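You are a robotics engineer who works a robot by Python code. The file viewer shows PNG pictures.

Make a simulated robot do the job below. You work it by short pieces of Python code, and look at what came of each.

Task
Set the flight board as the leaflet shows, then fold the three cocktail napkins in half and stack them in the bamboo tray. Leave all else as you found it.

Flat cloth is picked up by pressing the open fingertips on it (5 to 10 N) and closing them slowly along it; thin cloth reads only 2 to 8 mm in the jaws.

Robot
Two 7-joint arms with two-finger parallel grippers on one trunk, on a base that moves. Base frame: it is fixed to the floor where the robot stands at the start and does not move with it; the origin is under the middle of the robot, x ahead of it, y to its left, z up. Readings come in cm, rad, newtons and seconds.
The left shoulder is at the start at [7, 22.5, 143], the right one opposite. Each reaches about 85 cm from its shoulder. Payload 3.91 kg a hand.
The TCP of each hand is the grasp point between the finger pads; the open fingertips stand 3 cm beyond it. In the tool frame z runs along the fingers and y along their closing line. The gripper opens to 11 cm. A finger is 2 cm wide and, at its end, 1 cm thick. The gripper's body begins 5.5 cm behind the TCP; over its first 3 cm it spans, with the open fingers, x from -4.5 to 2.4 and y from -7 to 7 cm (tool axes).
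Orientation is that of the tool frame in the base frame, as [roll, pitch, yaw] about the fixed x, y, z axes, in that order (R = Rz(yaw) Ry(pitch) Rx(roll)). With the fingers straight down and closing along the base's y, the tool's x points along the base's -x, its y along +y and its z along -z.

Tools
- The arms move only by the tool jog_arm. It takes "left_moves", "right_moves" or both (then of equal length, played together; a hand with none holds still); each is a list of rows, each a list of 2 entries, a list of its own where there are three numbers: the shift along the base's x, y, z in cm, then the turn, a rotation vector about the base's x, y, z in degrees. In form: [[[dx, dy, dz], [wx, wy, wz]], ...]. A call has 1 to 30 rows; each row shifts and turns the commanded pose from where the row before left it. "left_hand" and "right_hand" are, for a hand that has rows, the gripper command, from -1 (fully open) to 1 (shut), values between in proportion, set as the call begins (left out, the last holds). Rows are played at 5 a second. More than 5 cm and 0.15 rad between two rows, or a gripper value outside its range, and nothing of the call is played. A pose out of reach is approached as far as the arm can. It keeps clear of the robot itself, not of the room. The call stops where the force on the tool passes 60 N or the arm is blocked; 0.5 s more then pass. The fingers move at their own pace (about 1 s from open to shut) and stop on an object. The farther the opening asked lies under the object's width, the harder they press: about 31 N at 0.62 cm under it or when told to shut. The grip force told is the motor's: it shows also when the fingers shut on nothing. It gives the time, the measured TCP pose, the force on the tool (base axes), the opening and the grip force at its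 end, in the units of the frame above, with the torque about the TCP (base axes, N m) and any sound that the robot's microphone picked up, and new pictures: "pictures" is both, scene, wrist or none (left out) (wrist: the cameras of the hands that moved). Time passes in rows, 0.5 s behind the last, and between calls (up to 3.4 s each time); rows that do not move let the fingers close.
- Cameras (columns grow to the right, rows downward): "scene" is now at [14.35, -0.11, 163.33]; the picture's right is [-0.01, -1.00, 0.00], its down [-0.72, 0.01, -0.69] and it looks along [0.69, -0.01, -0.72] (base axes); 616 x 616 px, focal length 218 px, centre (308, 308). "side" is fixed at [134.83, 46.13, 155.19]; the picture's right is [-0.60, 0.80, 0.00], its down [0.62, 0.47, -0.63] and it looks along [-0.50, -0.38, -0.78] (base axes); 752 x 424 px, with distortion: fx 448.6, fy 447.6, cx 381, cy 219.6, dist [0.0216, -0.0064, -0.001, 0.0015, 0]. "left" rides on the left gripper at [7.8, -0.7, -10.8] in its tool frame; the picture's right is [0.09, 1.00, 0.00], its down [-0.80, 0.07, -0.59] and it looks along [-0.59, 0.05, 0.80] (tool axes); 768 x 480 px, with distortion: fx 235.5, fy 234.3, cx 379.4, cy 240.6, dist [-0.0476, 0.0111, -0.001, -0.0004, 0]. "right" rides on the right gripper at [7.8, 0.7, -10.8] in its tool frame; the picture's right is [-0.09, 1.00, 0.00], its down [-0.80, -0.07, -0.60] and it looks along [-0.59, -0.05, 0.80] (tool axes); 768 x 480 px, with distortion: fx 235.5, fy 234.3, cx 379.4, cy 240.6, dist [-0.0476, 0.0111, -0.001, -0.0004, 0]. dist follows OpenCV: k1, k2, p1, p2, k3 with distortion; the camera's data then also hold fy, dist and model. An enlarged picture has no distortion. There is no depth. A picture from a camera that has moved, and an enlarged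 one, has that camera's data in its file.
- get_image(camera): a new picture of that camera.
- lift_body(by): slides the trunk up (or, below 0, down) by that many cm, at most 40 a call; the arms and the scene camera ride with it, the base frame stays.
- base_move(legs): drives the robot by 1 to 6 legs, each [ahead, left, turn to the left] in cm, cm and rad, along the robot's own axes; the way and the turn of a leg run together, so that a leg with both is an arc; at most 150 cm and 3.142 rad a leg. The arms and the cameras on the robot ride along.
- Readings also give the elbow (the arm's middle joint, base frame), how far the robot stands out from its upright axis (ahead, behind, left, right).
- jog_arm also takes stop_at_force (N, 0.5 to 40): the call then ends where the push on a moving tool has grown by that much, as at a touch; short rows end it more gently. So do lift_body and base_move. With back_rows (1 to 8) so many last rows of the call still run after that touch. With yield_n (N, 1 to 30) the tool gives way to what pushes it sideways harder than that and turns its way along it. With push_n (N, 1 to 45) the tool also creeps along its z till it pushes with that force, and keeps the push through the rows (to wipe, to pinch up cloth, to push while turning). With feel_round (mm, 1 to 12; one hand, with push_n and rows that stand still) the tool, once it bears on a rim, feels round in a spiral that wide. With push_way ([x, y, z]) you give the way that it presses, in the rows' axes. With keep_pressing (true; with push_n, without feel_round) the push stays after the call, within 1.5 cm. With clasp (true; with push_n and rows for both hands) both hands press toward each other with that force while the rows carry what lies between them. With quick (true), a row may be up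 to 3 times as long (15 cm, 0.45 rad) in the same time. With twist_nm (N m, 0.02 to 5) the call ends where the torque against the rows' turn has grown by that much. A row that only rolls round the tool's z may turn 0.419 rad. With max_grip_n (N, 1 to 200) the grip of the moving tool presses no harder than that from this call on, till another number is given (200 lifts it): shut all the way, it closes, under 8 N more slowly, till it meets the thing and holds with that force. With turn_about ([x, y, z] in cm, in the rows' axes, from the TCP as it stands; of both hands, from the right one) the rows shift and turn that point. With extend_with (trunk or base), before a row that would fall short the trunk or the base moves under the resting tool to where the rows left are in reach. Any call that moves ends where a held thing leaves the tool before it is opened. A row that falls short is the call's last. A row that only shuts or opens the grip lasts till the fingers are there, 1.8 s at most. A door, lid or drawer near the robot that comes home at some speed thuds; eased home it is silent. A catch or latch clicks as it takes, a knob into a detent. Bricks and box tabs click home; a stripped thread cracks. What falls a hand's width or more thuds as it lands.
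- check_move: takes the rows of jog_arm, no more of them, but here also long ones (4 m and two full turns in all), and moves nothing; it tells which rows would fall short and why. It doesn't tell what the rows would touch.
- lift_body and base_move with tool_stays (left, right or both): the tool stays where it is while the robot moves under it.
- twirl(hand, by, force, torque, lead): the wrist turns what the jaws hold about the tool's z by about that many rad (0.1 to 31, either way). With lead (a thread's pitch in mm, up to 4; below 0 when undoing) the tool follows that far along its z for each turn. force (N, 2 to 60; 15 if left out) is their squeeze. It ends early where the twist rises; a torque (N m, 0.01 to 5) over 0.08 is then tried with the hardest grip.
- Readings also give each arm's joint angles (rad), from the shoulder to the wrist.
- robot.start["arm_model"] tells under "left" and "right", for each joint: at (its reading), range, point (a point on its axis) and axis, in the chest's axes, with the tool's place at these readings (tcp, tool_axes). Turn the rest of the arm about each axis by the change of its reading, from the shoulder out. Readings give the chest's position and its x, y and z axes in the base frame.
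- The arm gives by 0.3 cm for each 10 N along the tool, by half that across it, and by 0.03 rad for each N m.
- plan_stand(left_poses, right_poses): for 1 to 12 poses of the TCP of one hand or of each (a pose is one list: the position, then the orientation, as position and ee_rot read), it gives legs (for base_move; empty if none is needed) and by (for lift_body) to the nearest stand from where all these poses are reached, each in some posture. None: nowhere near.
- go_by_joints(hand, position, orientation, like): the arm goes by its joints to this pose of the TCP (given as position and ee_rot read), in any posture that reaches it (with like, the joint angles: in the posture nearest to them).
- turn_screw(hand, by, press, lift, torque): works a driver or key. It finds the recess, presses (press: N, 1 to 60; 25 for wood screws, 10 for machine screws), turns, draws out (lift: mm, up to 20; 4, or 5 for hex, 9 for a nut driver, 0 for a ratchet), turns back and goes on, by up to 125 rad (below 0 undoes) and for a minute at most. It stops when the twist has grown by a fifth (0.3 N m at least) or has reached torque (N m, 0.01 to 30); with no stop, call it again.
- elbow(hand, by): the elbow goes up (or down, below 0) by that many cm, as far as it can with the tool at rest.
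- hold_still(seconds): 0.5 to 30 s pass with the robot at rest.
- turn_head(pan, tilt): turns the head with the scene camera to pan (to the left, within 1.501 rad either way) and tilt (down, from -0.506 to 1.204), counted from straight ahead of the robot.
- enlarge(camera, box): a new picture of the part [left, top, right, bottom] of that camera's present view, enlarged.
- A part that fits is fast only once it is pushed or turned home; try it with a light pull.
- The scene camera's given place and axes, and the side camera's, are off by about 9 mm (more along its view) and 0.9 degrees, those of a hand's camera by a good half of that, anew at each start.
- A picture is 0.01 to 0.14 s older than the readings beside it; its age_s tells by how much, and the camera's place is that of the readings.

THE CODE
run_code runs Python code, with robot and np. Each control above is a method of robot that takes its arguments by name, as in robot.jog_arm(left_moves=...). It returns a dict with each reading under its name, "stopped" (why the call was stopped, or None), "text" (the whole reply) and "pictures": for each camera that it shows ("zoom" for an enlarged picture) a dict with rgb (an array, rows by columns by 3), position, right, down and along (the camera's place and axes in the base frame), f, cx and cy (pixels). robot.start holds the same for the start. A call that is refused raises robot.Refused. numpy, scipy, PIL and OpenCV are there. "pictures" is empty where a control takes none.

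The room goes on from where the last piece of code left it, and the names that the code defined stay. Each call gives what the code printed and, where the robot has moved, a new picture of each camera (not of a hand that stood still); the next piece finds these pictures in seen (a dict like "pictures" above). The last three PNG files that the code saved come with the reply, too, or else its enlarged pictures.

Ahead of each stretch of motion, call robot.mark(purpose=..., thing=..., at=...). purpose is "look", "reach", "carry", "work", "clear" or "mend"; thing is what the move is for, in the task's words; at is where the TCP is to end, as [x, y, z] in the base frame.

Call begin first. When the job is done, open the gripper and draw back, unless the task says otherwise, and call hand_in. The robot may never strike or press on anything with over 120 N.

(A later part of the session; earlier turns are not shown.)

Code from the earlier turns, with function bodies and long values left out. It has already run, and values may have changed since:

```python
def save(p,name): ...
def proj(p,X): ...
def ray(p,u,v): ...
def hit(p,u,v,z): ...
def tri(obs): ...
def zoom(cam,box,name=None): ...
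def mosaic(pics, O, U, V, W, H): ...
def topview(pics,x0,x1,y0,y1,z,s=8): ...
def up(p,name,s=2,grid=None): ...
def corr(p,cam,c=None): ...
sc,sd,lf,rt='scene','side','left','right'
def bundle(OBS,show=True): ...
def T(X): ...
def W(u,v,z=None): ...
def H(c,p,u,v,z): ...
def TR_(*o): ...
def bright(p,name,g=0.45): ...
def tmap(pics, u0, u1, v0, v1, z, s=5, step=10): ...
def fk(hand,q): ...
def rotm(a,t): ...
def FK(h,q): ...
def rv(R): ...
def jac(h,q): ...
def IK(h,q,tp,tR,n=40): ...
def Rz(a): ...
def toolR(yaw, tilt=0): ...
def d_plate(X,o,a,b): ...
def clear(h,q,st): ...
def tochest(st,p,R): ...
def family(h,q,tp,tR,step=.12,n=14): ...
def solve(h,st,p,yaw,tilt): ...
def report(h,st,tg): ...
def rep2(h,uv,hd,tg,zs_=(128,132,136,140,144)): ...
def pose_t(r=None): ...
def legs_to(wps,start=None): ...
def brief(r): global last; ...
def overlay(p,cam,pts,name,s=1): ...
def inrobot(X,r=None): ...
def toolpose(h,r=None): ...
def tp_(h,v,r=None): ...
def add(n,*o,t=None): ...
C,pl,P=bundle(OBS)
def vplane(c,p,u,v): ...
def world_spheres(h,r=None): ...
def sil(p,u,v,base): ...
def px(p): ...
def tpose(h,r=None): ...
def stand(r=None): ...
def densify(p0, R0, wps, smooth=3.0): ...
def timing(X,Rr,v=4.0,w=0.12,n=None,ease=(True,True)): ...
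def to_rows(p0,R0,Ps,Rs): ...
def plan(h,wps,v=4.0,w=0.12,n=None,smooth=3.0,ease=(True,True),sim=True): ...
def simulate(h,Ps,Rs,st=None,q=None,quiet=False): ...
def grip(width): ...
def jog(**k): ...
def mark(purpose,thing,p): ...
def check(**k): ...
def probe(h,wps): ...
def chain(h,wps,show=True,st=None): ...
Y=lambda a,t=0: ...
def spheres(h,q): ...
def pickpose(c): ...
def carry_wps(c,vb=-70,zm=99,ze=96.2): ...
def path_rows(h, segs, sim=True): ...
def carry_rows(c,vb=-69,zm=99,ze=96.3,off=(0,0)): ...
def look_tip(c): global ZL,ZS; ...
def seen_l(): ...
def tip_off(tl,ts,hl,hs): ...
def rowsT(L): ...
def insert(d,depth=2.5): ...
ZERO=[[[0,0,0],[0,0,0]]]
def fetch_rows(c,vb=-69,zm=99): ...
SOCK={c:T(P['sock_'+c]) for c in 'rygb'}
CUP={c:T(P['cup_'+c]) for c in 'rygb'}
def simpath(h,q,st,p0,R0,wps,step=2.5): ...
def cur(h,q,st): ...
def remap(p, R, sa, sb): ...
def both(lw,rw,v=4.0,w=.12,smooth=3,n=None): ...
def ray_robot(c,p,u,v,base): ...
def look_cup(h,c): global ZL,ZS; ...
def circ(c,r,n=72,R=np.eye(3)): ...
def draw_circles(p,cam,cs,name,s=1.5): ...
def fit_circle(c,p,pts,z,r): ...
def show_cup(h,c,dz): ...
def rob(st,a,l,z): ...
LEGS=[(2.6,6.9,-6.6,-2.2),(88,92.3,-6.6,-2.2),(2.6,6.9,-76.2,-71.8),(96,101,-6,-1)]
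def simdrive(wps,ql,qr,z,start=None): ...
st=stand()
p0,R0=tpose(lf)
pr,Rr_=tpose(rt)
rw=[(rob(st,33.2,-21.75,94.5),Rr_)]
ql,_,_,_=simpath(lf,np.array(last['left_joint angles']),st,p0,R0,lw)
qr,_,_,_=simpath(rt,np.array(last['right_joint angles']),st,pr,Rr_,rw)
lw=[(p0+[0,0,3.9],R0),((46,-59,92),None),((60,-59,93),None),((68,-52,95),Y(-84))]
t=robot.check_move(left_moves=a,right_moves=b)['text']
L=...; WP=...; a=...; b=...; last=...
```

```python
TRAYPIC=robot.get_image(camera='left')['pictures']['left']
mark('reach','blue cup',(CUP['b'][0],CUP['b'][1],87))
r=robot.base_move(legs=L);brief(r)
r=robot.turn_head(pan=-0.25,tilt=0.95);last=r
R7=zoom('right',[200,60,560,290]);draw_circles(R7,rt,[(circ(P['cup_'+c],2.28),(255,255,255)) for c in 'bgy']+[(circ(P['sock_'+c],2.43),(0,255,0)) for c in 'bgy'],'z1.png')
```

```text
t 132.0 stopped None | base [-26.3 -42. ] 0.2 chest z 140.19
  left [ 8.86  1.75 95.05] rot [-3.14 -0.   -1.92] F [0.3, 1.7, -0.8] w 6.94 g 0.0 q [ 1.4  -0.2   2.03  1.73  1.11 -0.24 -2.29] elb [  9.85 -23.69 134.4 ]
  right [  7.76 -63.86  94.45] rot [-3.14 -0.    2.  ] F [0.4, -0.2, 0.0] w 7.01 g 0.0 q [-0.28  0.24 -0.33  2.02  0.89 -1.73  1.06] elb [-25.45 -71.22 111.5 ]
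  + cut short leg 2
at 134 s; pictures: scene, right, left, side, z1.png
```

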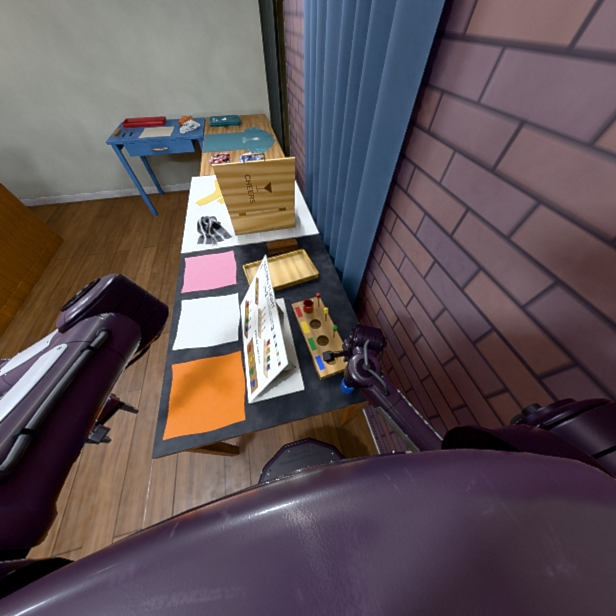

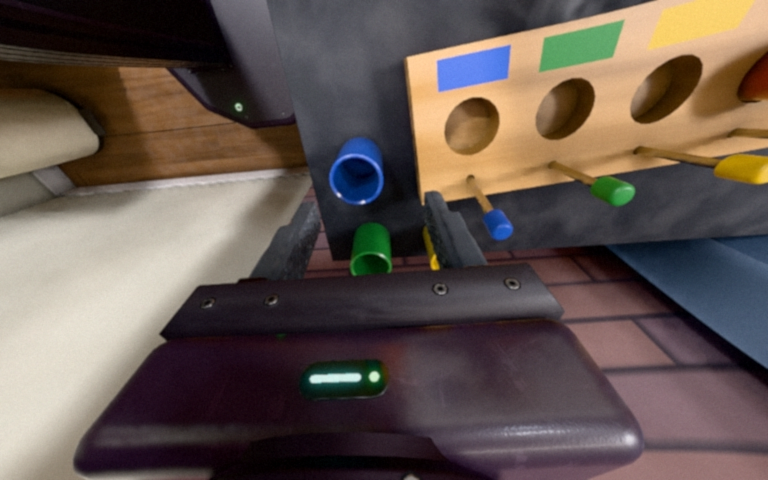

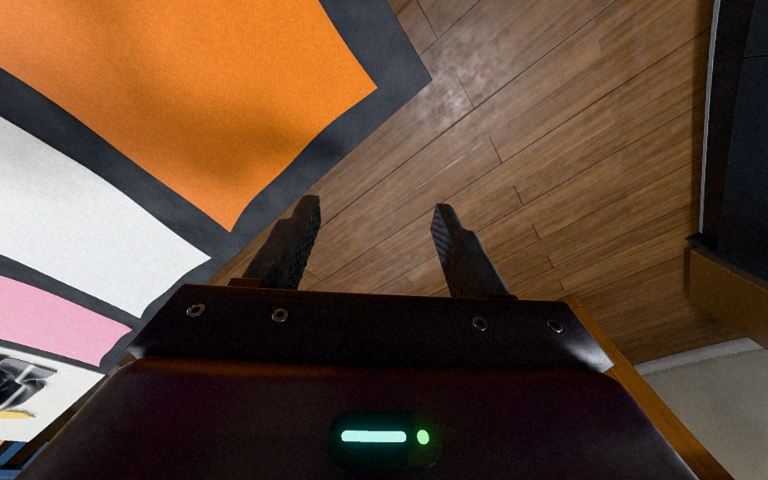

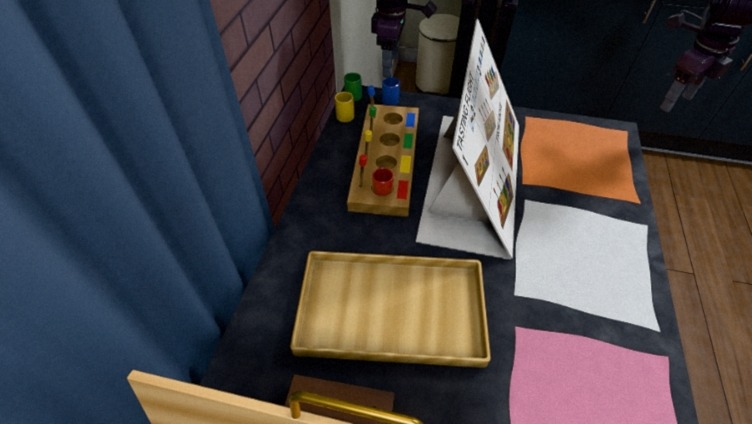

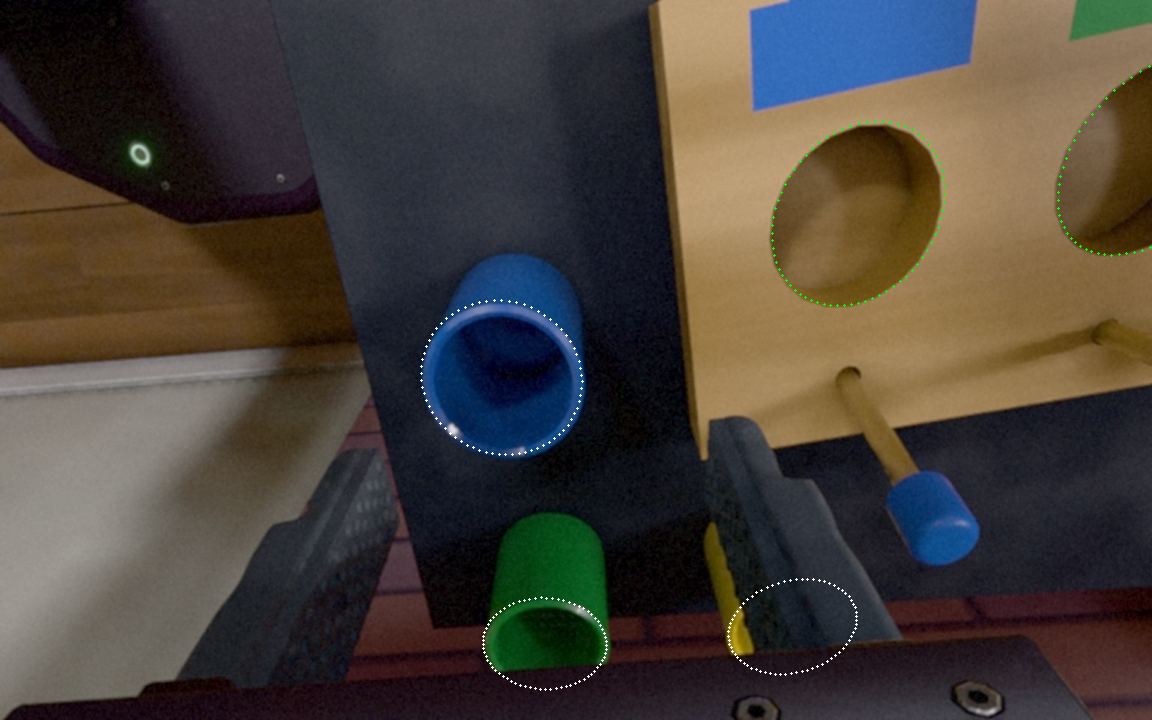

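```python
RB=Y(-84)
c=CUP['b']+[0,-.04,0];k=SOCK['b']
rows=plan(rt,[((c[0],c[1],90.5),RB),((c[0],c[1],87),RB)],v=2.2,smooth=2);t=robot.check_move(right_moves=rows)['text'];print(t)
def cup_carry(wps,cname):
    p0,R0=tpose(rt);k=SOCK[cname]
    rows=plan(rt,wps,v=3.2,smooth=2.5);t=robot.check_move(right_moves=rows)['text'];print(t)
    if t.startswith('every'):
        mark('carry',dict(b='blue',g='green',y='yellow')[cname]+' cup',(k[0],k[1],87.6))
        r=jog(right_moves=rows);look_cup(rt,cname);show_cup(rt,cname,p0[2]-79.87)
if t.startswith('every'):
    r=jog(right_moves=rows)
    r=robot.jog_arm(right_moves=ZERO,right_hand=1,max_grip_n=16);last=r;print(r['right_width'],r['right_grip_force'])
    p0,R0=tpose(rt)
    if 4.2<r['right_width']<4.8:
        cup_carry([(p0+[0,.3,4.6],RB),((11,k[1]-.4,91.8),RB),((k[0]-1.5,k[1],91.5),RB),((k[0],k[1],90.9),RB)],'b')
```

```text
right 6 rows; ik err 0.00 clear leaflet/lid/wall [ 7.4  83.24 12.79] end [10.1  86.11 18.79] q end [-0.35 -0.04 -0.15  1.82  0.8  -1.44  0.8 ]
every row is in reach
t 135.3 stopped None | base [-26.3 -42. ] 0.2 chest z 140.2
  left [ 8.78  1.85 95.04] rot [-3.14 -0.   -1.92] F [0.6, 1.0, -1.0] w 6.94 g 0.2 q [ 1.4  -0.2   2.03  1.73  1.11 -0.24 -2.28] elb [  9.85 -23.69 134.4 ]
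  right [  6.19 -63.75  87.04] rot [-3.14  0.    2.09] F [1.4, 0.0, 0.8] w 7.01 g 0.0 q [-0.36 -0.04 -0.15  1.84  0.8  -1.45  0.81] elb [-27.85 -63.35 111.5 ]
  + right joints allow a turn about the tool's z of [0.873, -6.283]
4.51 14.4
right 8 rows; ik err 0.00 clear leaflet/lid/wall [ 4.97 74.96 14.81] end [ 5.12 74.96 17.76] q end [ 0.    0.04 -0.29  1.62  0.81 -1.63  0.95]
every row is in reach
t 138.9 stopped None | base [-26.3 -42. ] 0.2 chest z 140.19
  left [ 8.79  1.85 95.04] rot [-3.14 -0.   -1.92] F [0.3, 0.9, -1.5] w 6.94 g 0.2 q [ 1.4  -0.2   2.03  1.73  1.11 -0.24 -2.29] elb [  9.85 -23.69 134.4 ]
  right [ 16.81 -60.86  90.86] rot [3.14 0.   2.09] F [0.6, -0.5, -0.2] w 4.51 g 14.6 q [-0.01  0.05 -0.29  1.64  0.81 -1.63  0.96] elb [-17.46 -65.59 110.2 ]
  + right joints allow a turn about the tool's z of [2.618, -5.585]
at 139 s; pictures: scene, right, side, z1.png, z2.png
```

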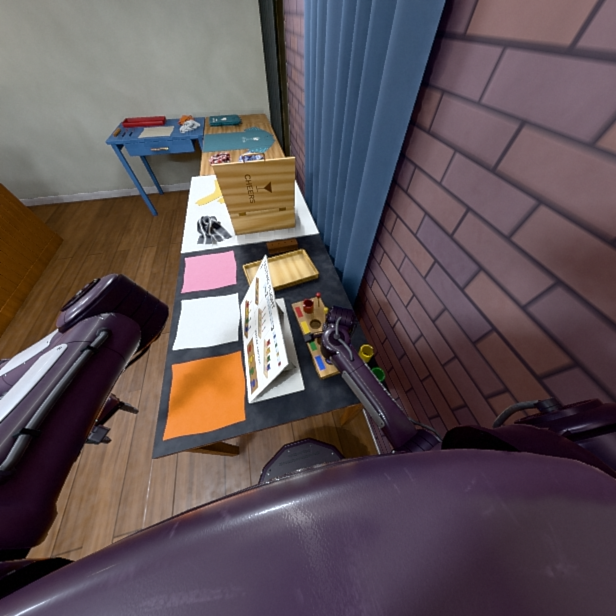

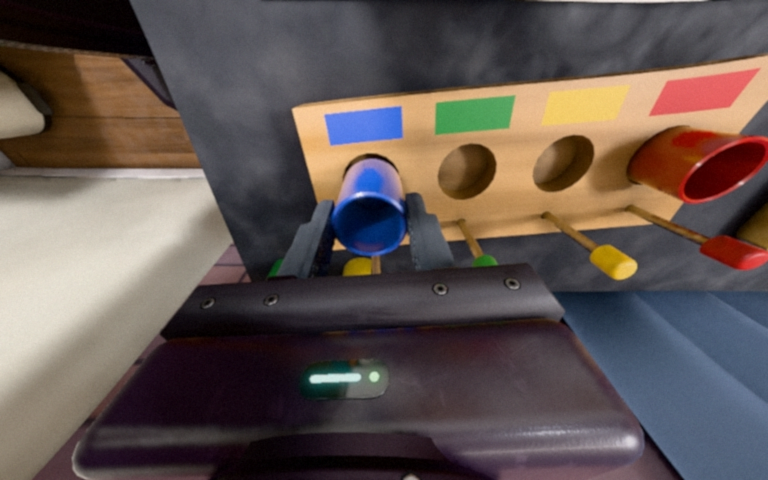

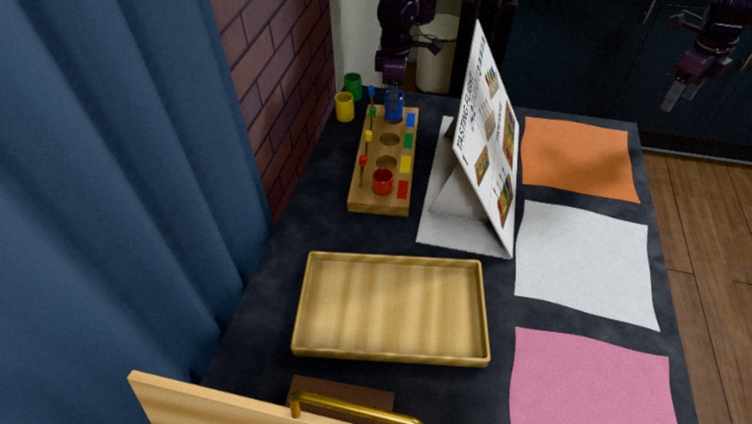

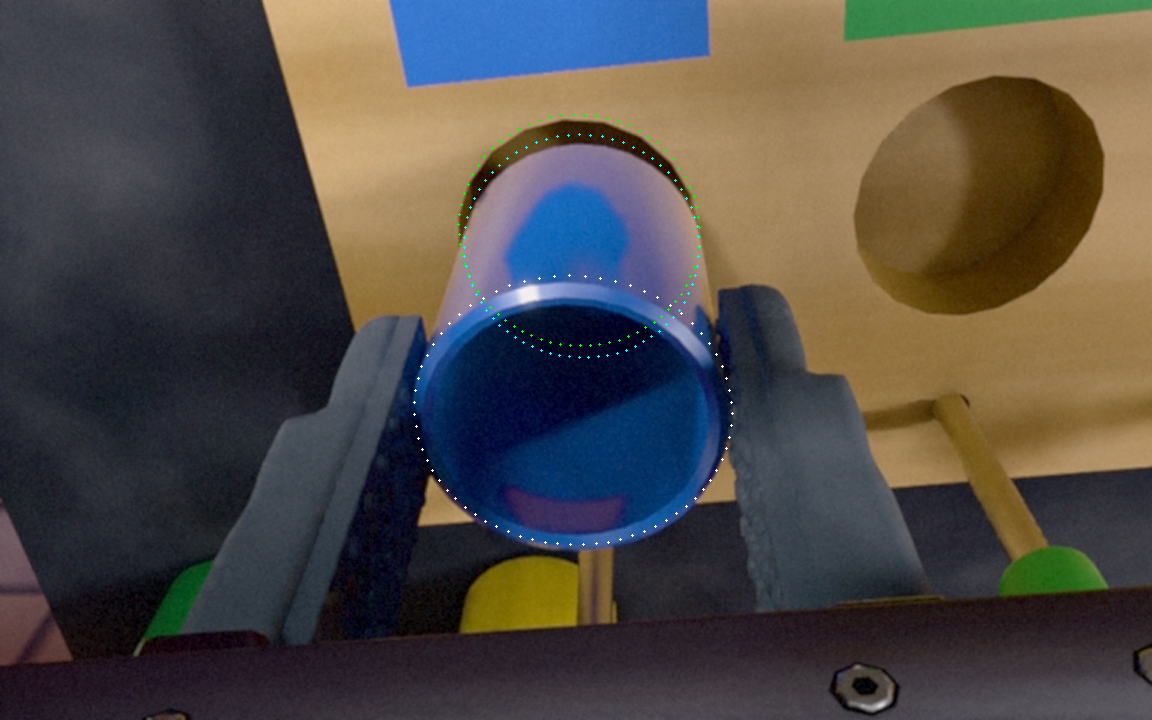

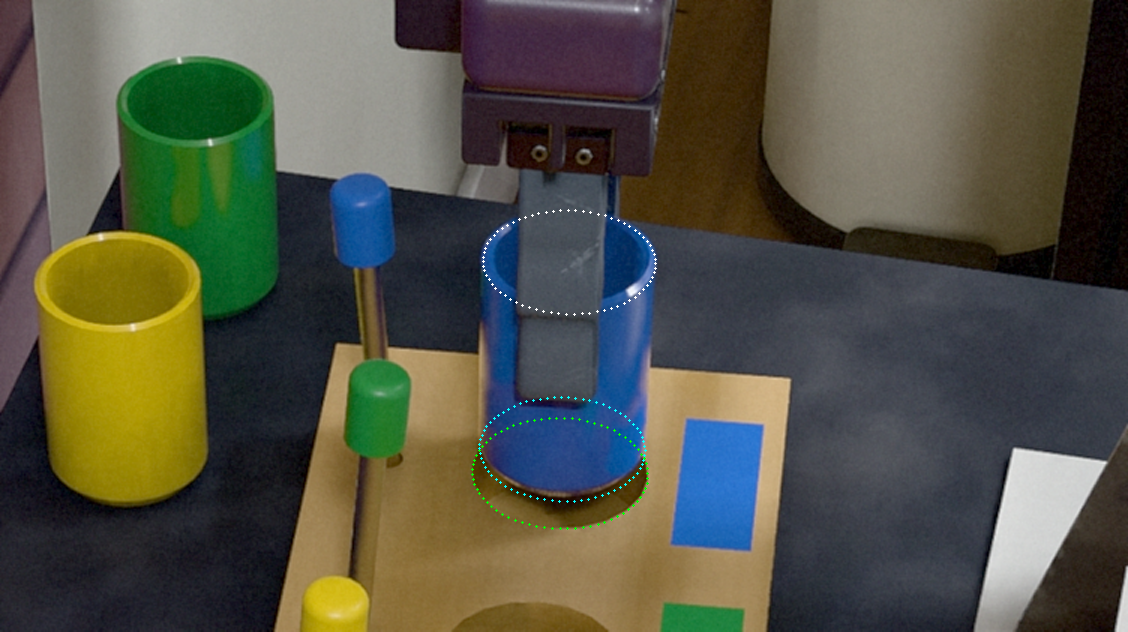

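```python
def insert_r(d,depth):
    h=-d[2];L=[(d[0]*.7,d[1]*.7,-.25),(d[0]*.3,d[1]*.3,-.45)];rest=h+depth-.7;n=int(np.ceil(rest/.45));L+=[(0,0,-rest/n)]*n
    return jog(right_moves=rowsT(L),stop_at_force=6)
r=insert_r(np.array([-.06,-.03,-.9]),2.3);look_cup(rt,'b')
```

```text
t 141.3 stopped stopped in row 8 (right hand): the force on the tool changed by as much as was asked; the commanded pose now lies on the row's line, as far along as the tool got | base [-26.3 -42. ] 0.2 chest z 140.19
  left [ 8.8   1.86 95.03] rot [-3.14 -0.   -1.92] F [0.0, 1.2, -1.2] w 6.94 g 0.1 q [ 1.4  -0.2   2.03  1.73  1.11 -0.24 -2.29] elb [  9.85 -23.69 134.4 ]
  right [ 16.74 -60.94  87.85] rot [3.14 0.   2.09] F [0.6, -0.6, -0.5] w 4.51 g 15.1 q [-0.02 -0.03 -0.22  1.55  0.77 -1.52  0.92] elb [-17.82 -63.46 110.2 ]
  + right joints allow a turn about the tool's z of [1.222, -6.283]
  + stopped in row 8 (right hand) the force on the tool changed by as much as was asked; the commanded pose now lies on the row's line, as far along as the tool got
at 141 s; pictures: scene, right, side, z1.png, z2.png
```

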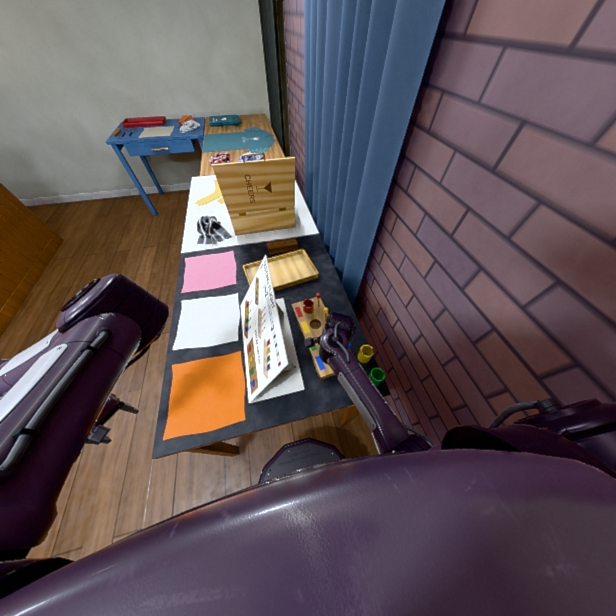

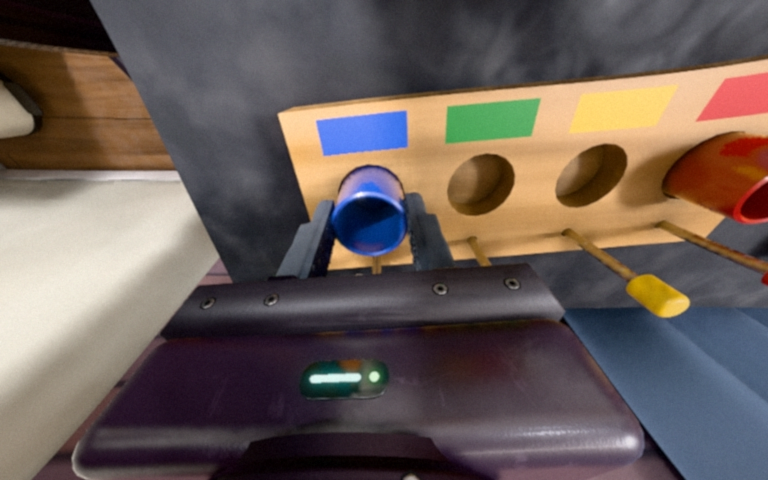

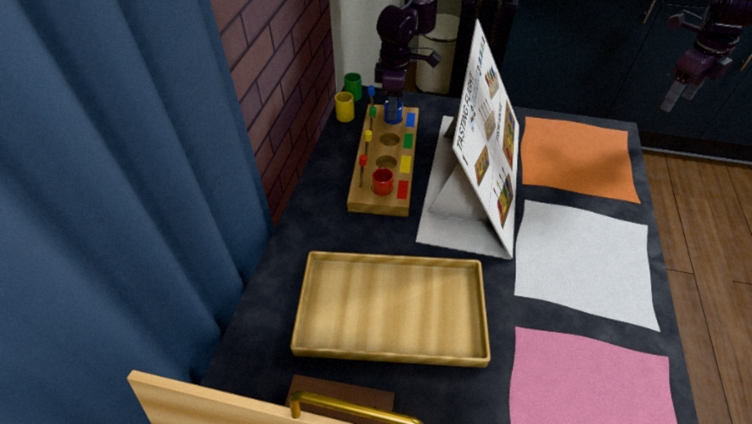

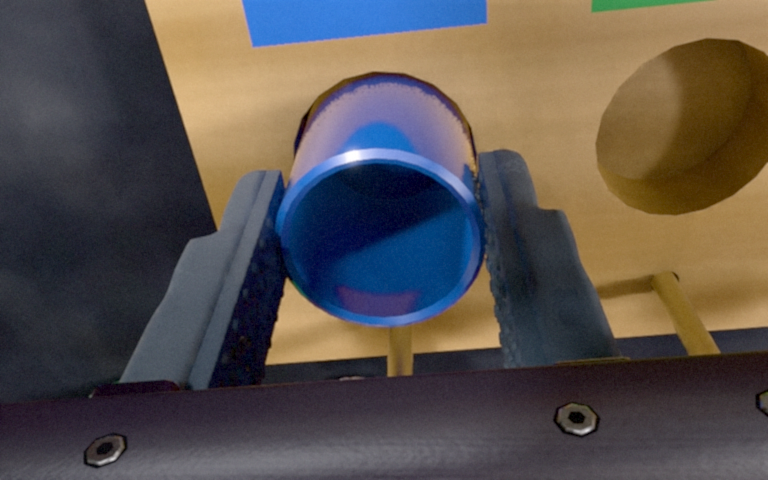

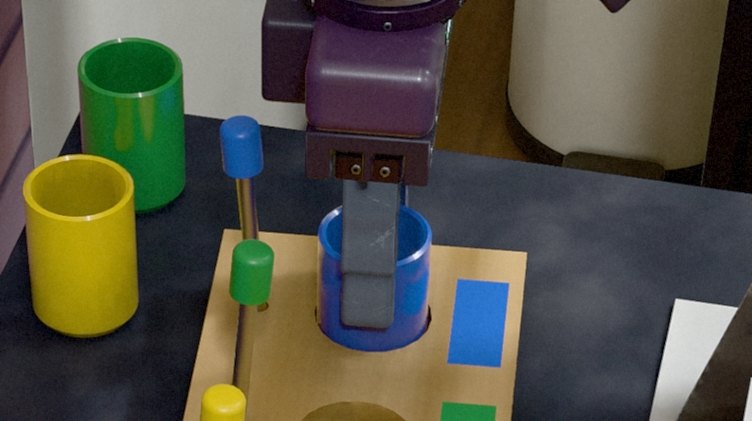

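```python
c=CUP['g']+[0,-.04,0];k=SOCK['g'];p0,R0=tpose(rt)
wps=[(p0+[0,0,4.2],RB),((11,-61.8,92.5),RB),((7,-68,92.2),RB),((c[0],c[1],91),RB),((c[0],c[1],87),RB)]
rows=plan(rt,wps,v=3,smooth=2);t=robot.check_move(right_moves=rows)['text'];print(t)
if t.startswith('every'):
    mark('clear','blue cup',p0+[0,0,4.2])
    r=robot.jog_arm(right_moves=ZERO,right_hand=grip(6.8));last=r;print(r['right_width'])
    mark('reach','green cup',(c[0],c[1],87))
    r=jog(right_moves=plan(rt,wps,v=3,smooth=2))
    zoom('right',[290,130,470,280],'z1.png')
```

```text
right 12 rows; ik err 0.00 clear leaflet/lid/wall [ 4.98 75.07  9.97] end [17.84 86.27 10.  ] q end [-0.27 -0.14  0.23  1.79  0.74 -1.46  0.47]
every row is in reach
6.82
right 12 rows; ik err 0.00 clear leaflet/lid/wall [ 4.98 75.04  9.97] end [17.84 86.27 10.01] q end [-0.27 -0.14  0.23  1.79  0.74 -1.46  0.47]
t 144.8 stopped None | base [-26.3 -42. ] 0.2 chest z 140.19
  left [ 8.79  1.83 95.05] rot [-3.14 -0.   -1.92] F [0.0, 1.3, -1.5] w 6.94 g 0.0 q [ 1.4  -0.2   2.03  1.73  1.11 -0.24 -2.28] elb [  9.85 -23.69 134.4 ]
  right [  6.3  -73.98  87.06] rot [-3.14 -0.    2.1 ] F [0.7, -0.5, -0.2] w 6.82 g 0.1 q [-0.28 -0.15  0.23  1.8   0.72 -1.47  0.48] elb [-25.54 -60.88 111.1 ]
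  + right joints allow a turn about the tool's z of [0.698, -6.109]
at 145 s; pictures: scene, right, side, z1.png
```

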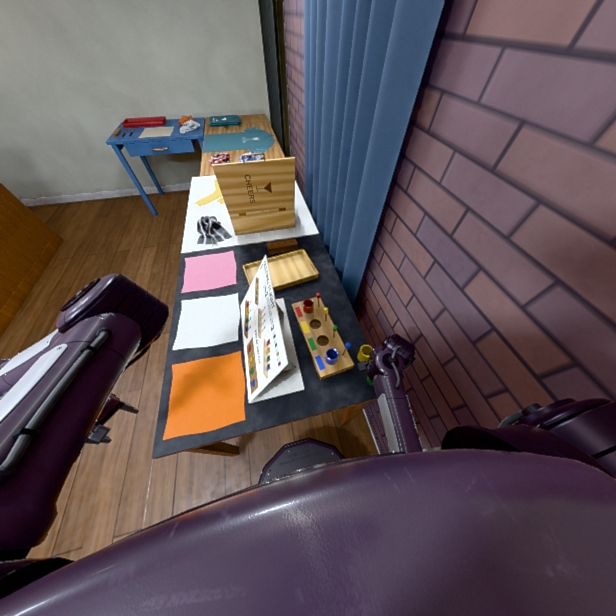

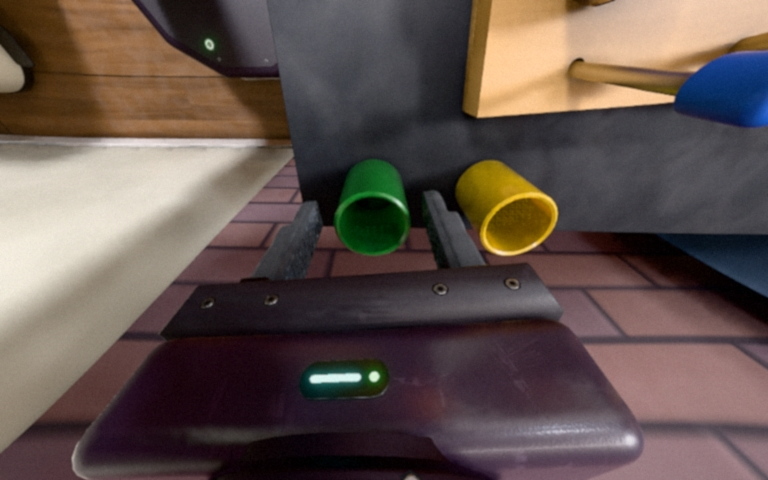

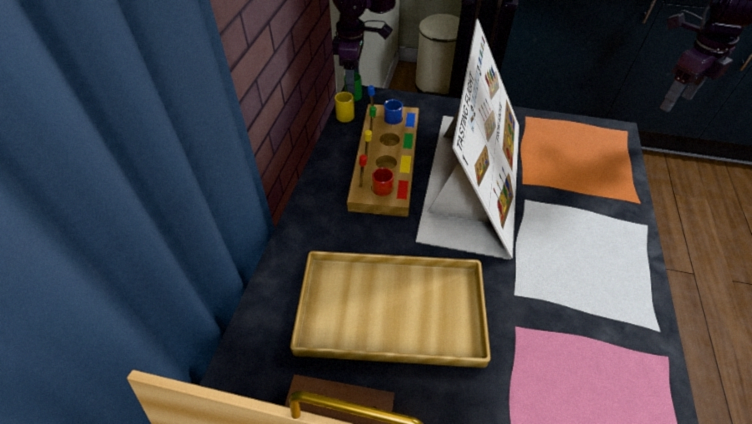

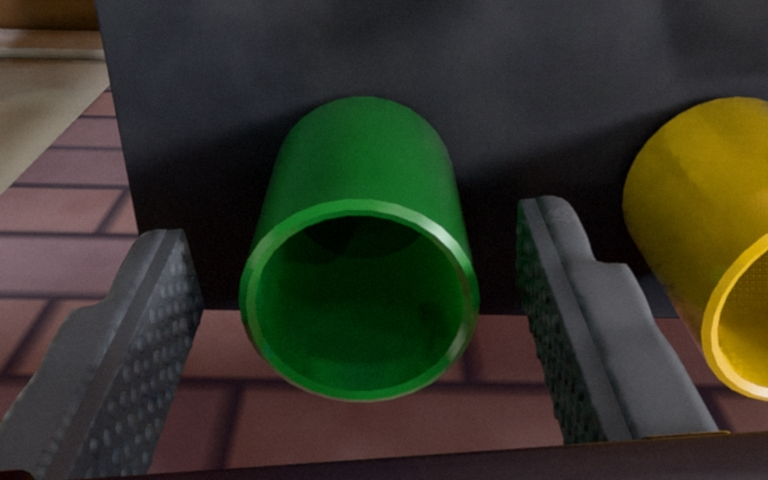

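```python
r=robot.jog_arm(right_moves=ZERO,right_hand=1);last=r;print(r['right_width'],r['right_grip_force'])
p0,R0=tpose(rt)
if 4.2<r['right_width']<4.8:
    cup_carry([(p0+[0,.6,4],RB),((8,-66,95.3),RB),((13,-60.6,96),RB),((21.5,-60.1,96),RB),((k[0],k[1],95),RB),((k[0],k[1],91.0),RB)],'g')
```

```text
4.45 15.1
right 14 rows; ik err 0.00 clear leaflet/lid/wall [ 3.56 66.76 10.06] end [ 4.31 67.22 18.87] q end [ 0.25 -0.05 -0.21  1.32  0.72 -1.58  0.97]
every row is in reach
t 149.9 stopped None | base [-26.3 -42. ] 0.2 chest z 140.19
  left [ 8.8   1.86 95.03] rot [-3.14 -0.   -1.92] F [0.1, 1.0, -1.4] w 6.94 g 0.0 q [ 1.4  -0.2   2.03  1.73  1.11 -0.24 -2.29] elb [  9.85 -23.69 134.4 ]
  right [ 24.69 -59.98  90.95] rot [ 3.14 -0.    2.09] F [0.8, 0.2, -1.3] w 4.45 g 14.4 q [ 0.23 -0.04 -0.21  1.35  0.7  -1.58  0.99] elb [-10.36 -62.96 111.5 ]
  + right joints allow a turn about the tool's z of [1.222, -6.283]
at 150 s; pictures: scene, right, side, z1.png, z2.png
```

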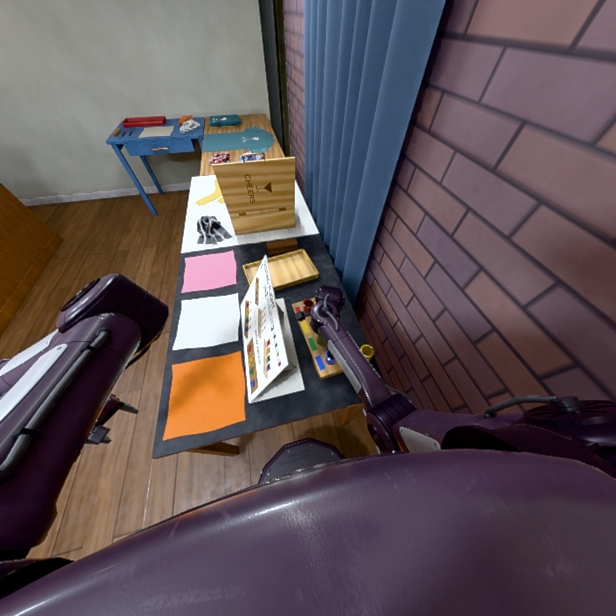

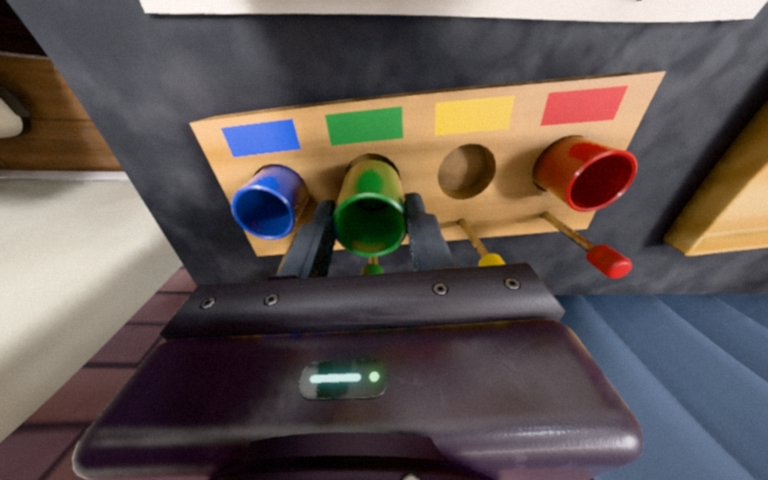

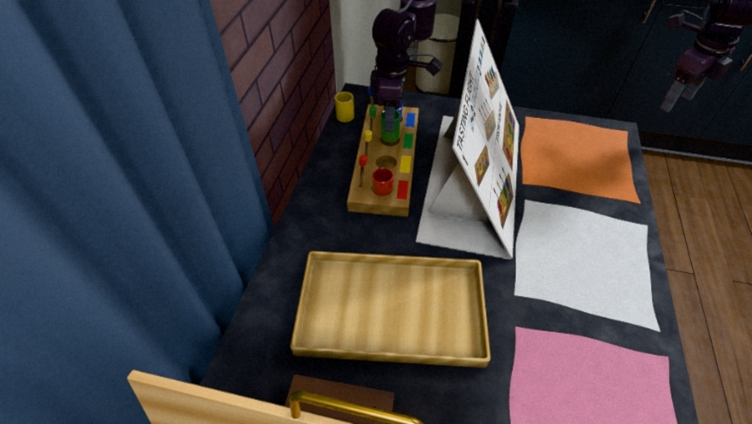

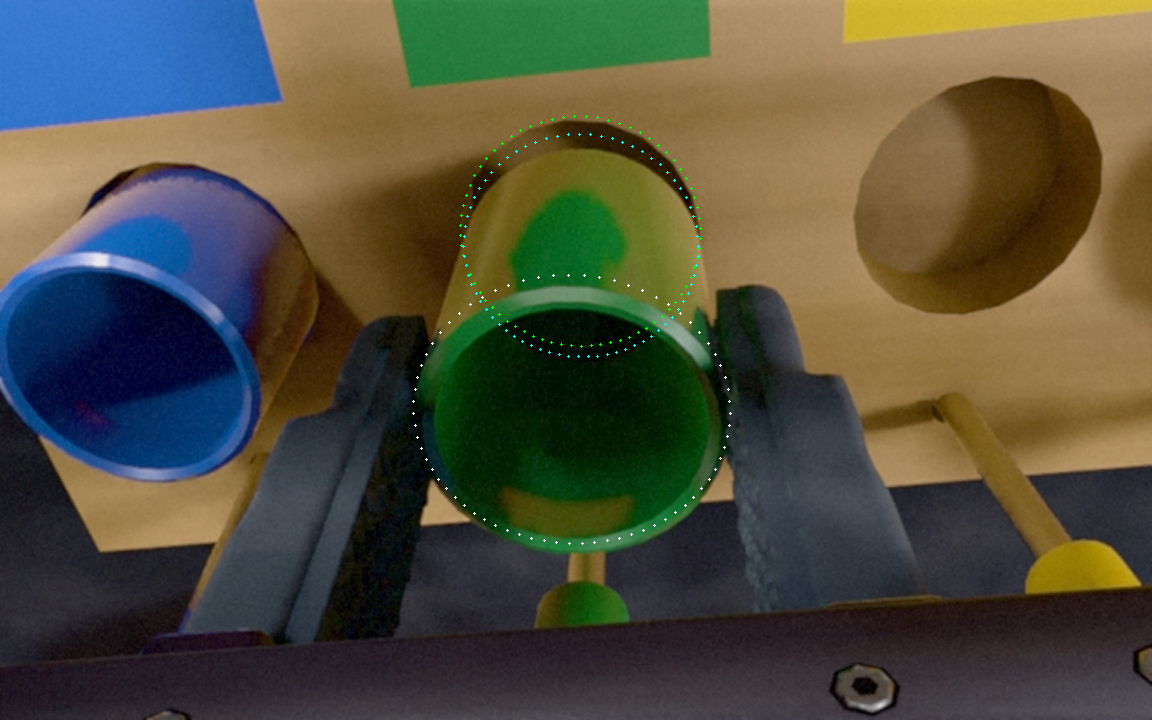

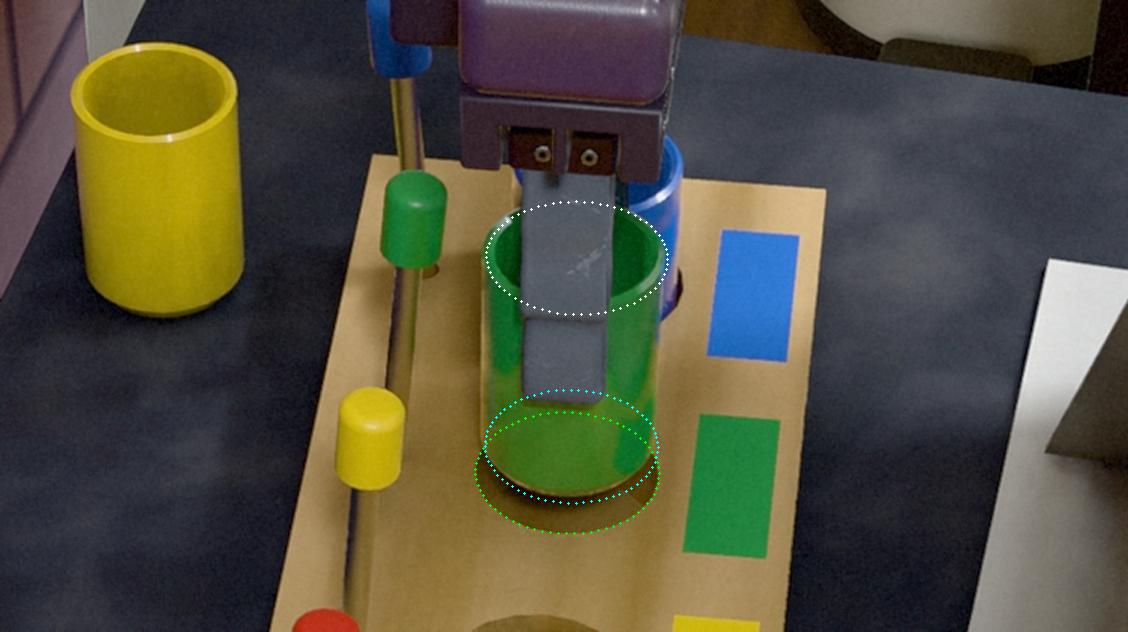

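```python
r=insert_r(np.array([0,.02,-.96]),2.3);look_cup(rt,'g')
```

```text
t 152.3 stopped stopped in row 8 (right hand): the force on the tool changed by as much as was asked; the commanded pose now lies on the row's line, as far along as the tool got | base [-26.3 -42. ] 0.2 chest z 140.19
  left [ 8.81  1.86 95.02] rot [-3.14 -0.   -1.92] F [0.0, 1.0, -1.5] w 6.94 g 0.1 q [ 1.4  -0.2   2.03  1.73  1.11 -0.24 -2.29] elb [  9.85 -23.69 134.4 ]
  right [ 24.71 -60.07  87.83] rot [ 3.14 -0.    2.09] F [1.1, -0.3, 0.5] w 4.45 g 14.5 q [ 0.24 -0.1  -0.14  1.25  0.66 -1.47  0.97] elb [-10.25 -61.48 111.7 ]
  + right joints allow a turn about the tool's z of [0.524, -6.283]
  + stopped in row 8 (right hand) the force on the tool changed by as much as was asked; the commanded pose now lies on the row's line, as far along as the tool got
at 152 s; pictures: scene, right, side, z1.png, z2.png
```

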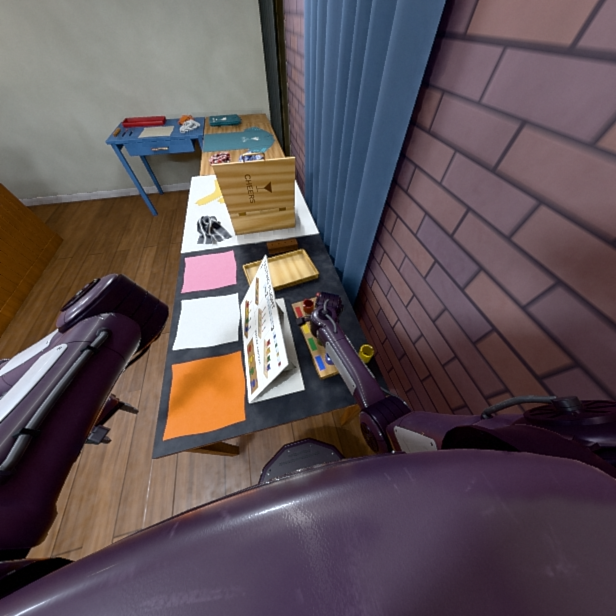

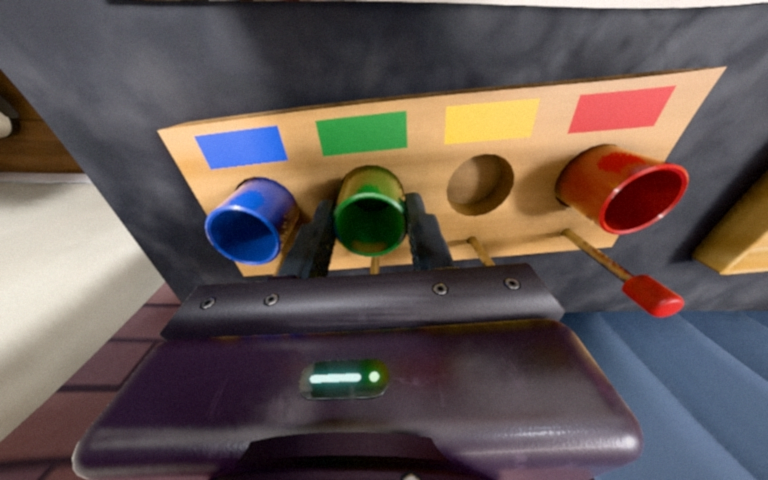

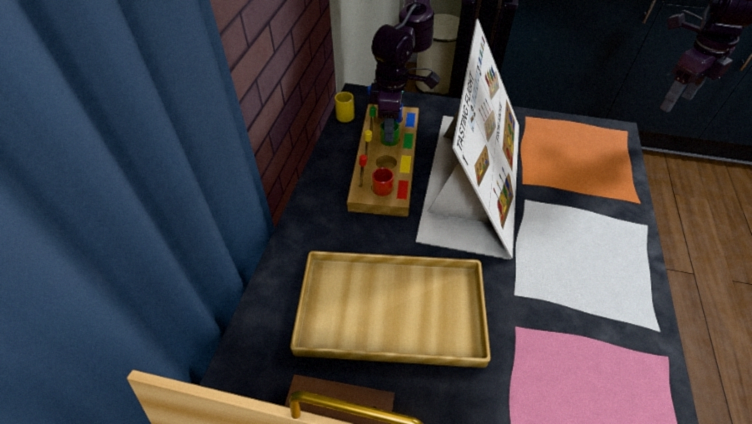

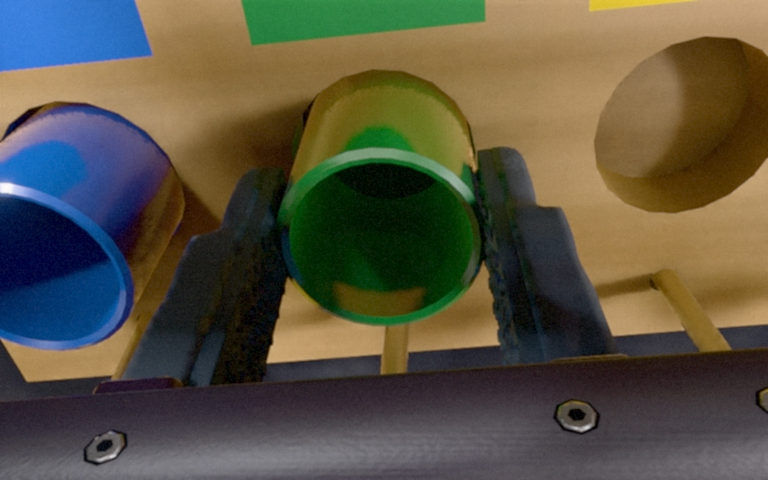

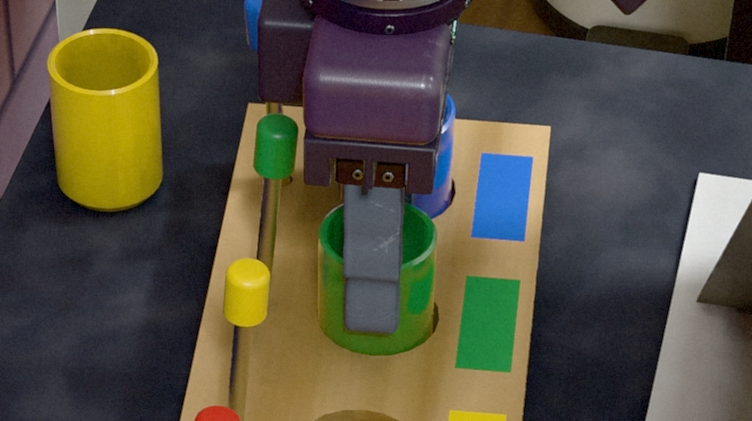

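```python
c=CUP['y']+[0,-.08,0];k=SOCK['y'];p0,R0=tpose(rt)
wps=[(p0+[0,0,8.2],RB),((21.5,-65,96.3),RB),((c[0]+.5,c[1]+.8,95.3),RB),((c[0],c[1],91),RB),((c[0],c[1],87),RB)]
rows=plan(rt,wps,v=3.2,smooth=2);t=robot.check_move(right_moves=rows)['text'];print(t)
if t.startswith('every'):
    mark('clear','green cup',p0+[0,0,8])
    r=robot.jog_arm(right_moves=ZERO,right_hand=grip(6.0));last=r;print(r['right_width'])
    mark('reach','yellow cup',(c[0],c[1],87))
    r=jog(right_moves=plan(rt,wps,v=3.2,smooth=2))
    zoom('right',[290,130,470,280],'z1.png')
```

```text
right 13 rows; ik err 0.00 clear leaflet/lid/wall [ 3.55 66.53  9.92] end [17.31 77.53  9.94] q end [-0.01 -0.05  0.18  1.53  0.69 -1.49  0.61]
every row is in reach
6.05
right 13 rows; ik err 0.00 clear leaflet/lid/wall [ 3.55 66.53  9.92] end [17.32 77.53  9.94] q end [-0.01 -0.05  0.18  1.53  0.69 -1.5   0.61]
t 156.0 stopped None | base [-26.3 -42. ] 0.2 chest z 140.19
  left [ 8.79  1.82 95.05] rot [-3.14 -0.   -1.92] F [-0.2, 1.0, -1.5] w 6.94 g 0.0 q [ 1.4  -0.2   2.03  1.73  1.11 -0.24 -2.29] elb [  9.85 -23.69 134.4 ]
  right [ 15.45 -73.85  86.97] rot [3.14 0.   2.1 ] F [0.9, -0.4, -1.3] w 6.05 g 0.0 q [-0.02 -0.05  0.17  1.55  0.67 -1.5   0.63] elb [-17.9  -63.64 110.2 ]
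  + right joints allow a turn about the tool's z of [1.396, -6.109]
at 156 s; pictures: scene, right, side, z1.png
```

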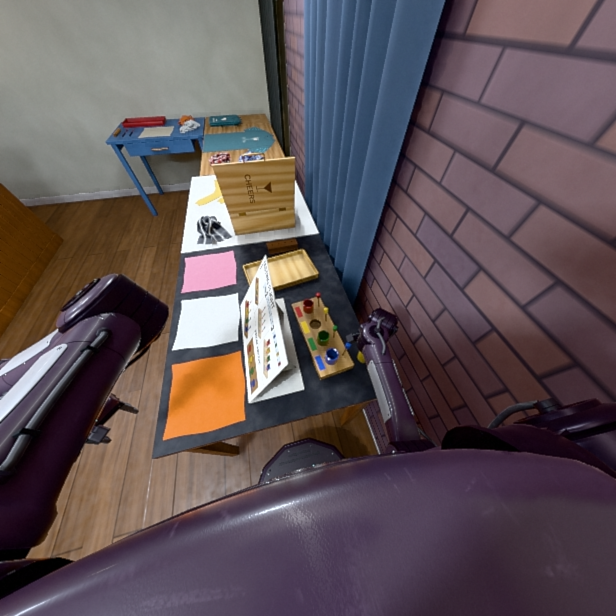

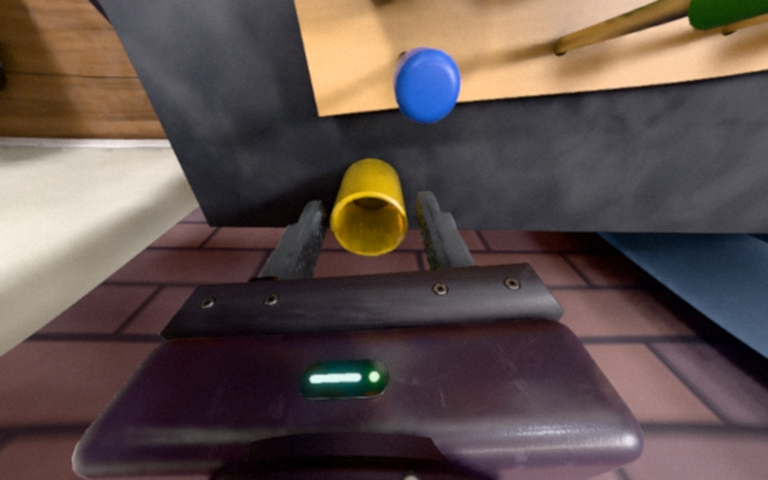

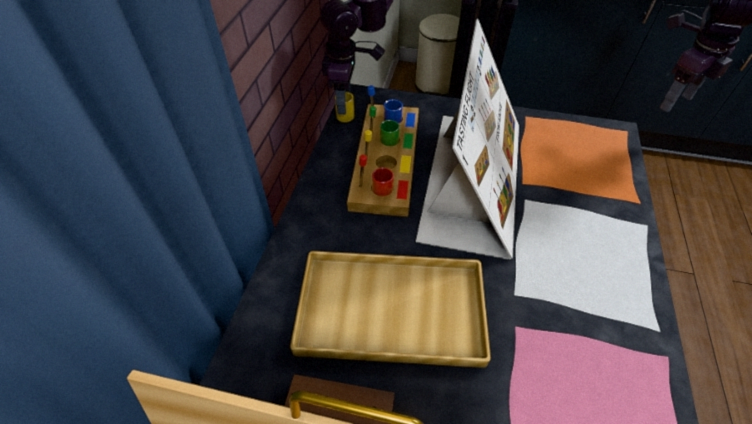

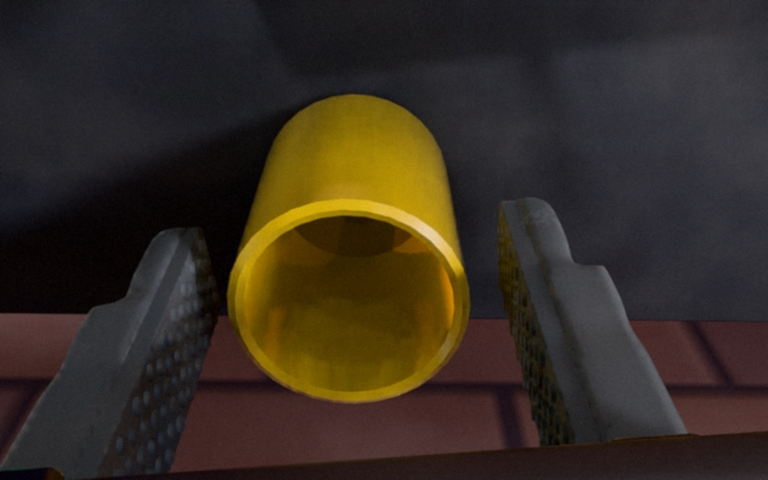

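```python
r=robot.jog_arm(right_moves=ZERO,right_hand=1);last=r;print(r['right_width'],r['right_grip_force'])
p0,R0=tpose(rt)
if 4.2<r['right_width']<4.8:
    cup_carry([(p0+[.8,0,4.5],RB),((25,-72.5,99.5),RB),((29,-68,100.4),RB),((32,-60.5,100.4),RB),((k[0],k[1],98.8),RB),((k[0],k[1],91.0),RB)],'y')
```

```text
4.54 14.4
right 15 rows; ik err 0.00 clear leaflet/lid/wall [ 2.77 57.82  9.96] end [ 3.56 59.5  19.35] q end [ 0.55 -0.14 -0.08  0.9   0.62 -1.44  1.  ]
every row is in reach
t 161.7 stopped None | base [-26.3 -42. ] 0.2 chest z 140.19
  left [ 8.81  1.88 95.02] rot [-3.14 -0.   -1.92] F [0.5, 0.7, -1.2] w 6.94 g 0.0 q [ 1.4  -0.2   2.03  1.73  1.11 -0.24 -2.29] elb [  9.85 -23.69 134.4 ]
  right [ 32.76 -59.23  91.03] rot [ 3.13 -0.    2.1 ] F [0.3, 0.6, -1.1] w 4.54 g 14.4 q [ 0.53 -0.13 -0.09  0.94  0.62 -1.45  1.  ] elb [ -2.36 -60.52 115.6 ]
  + right joints allow a turn about the tool's z of [1.047, -6.283]
at 162 s; pictures: scene, right, side, z1.png, z2.png
```

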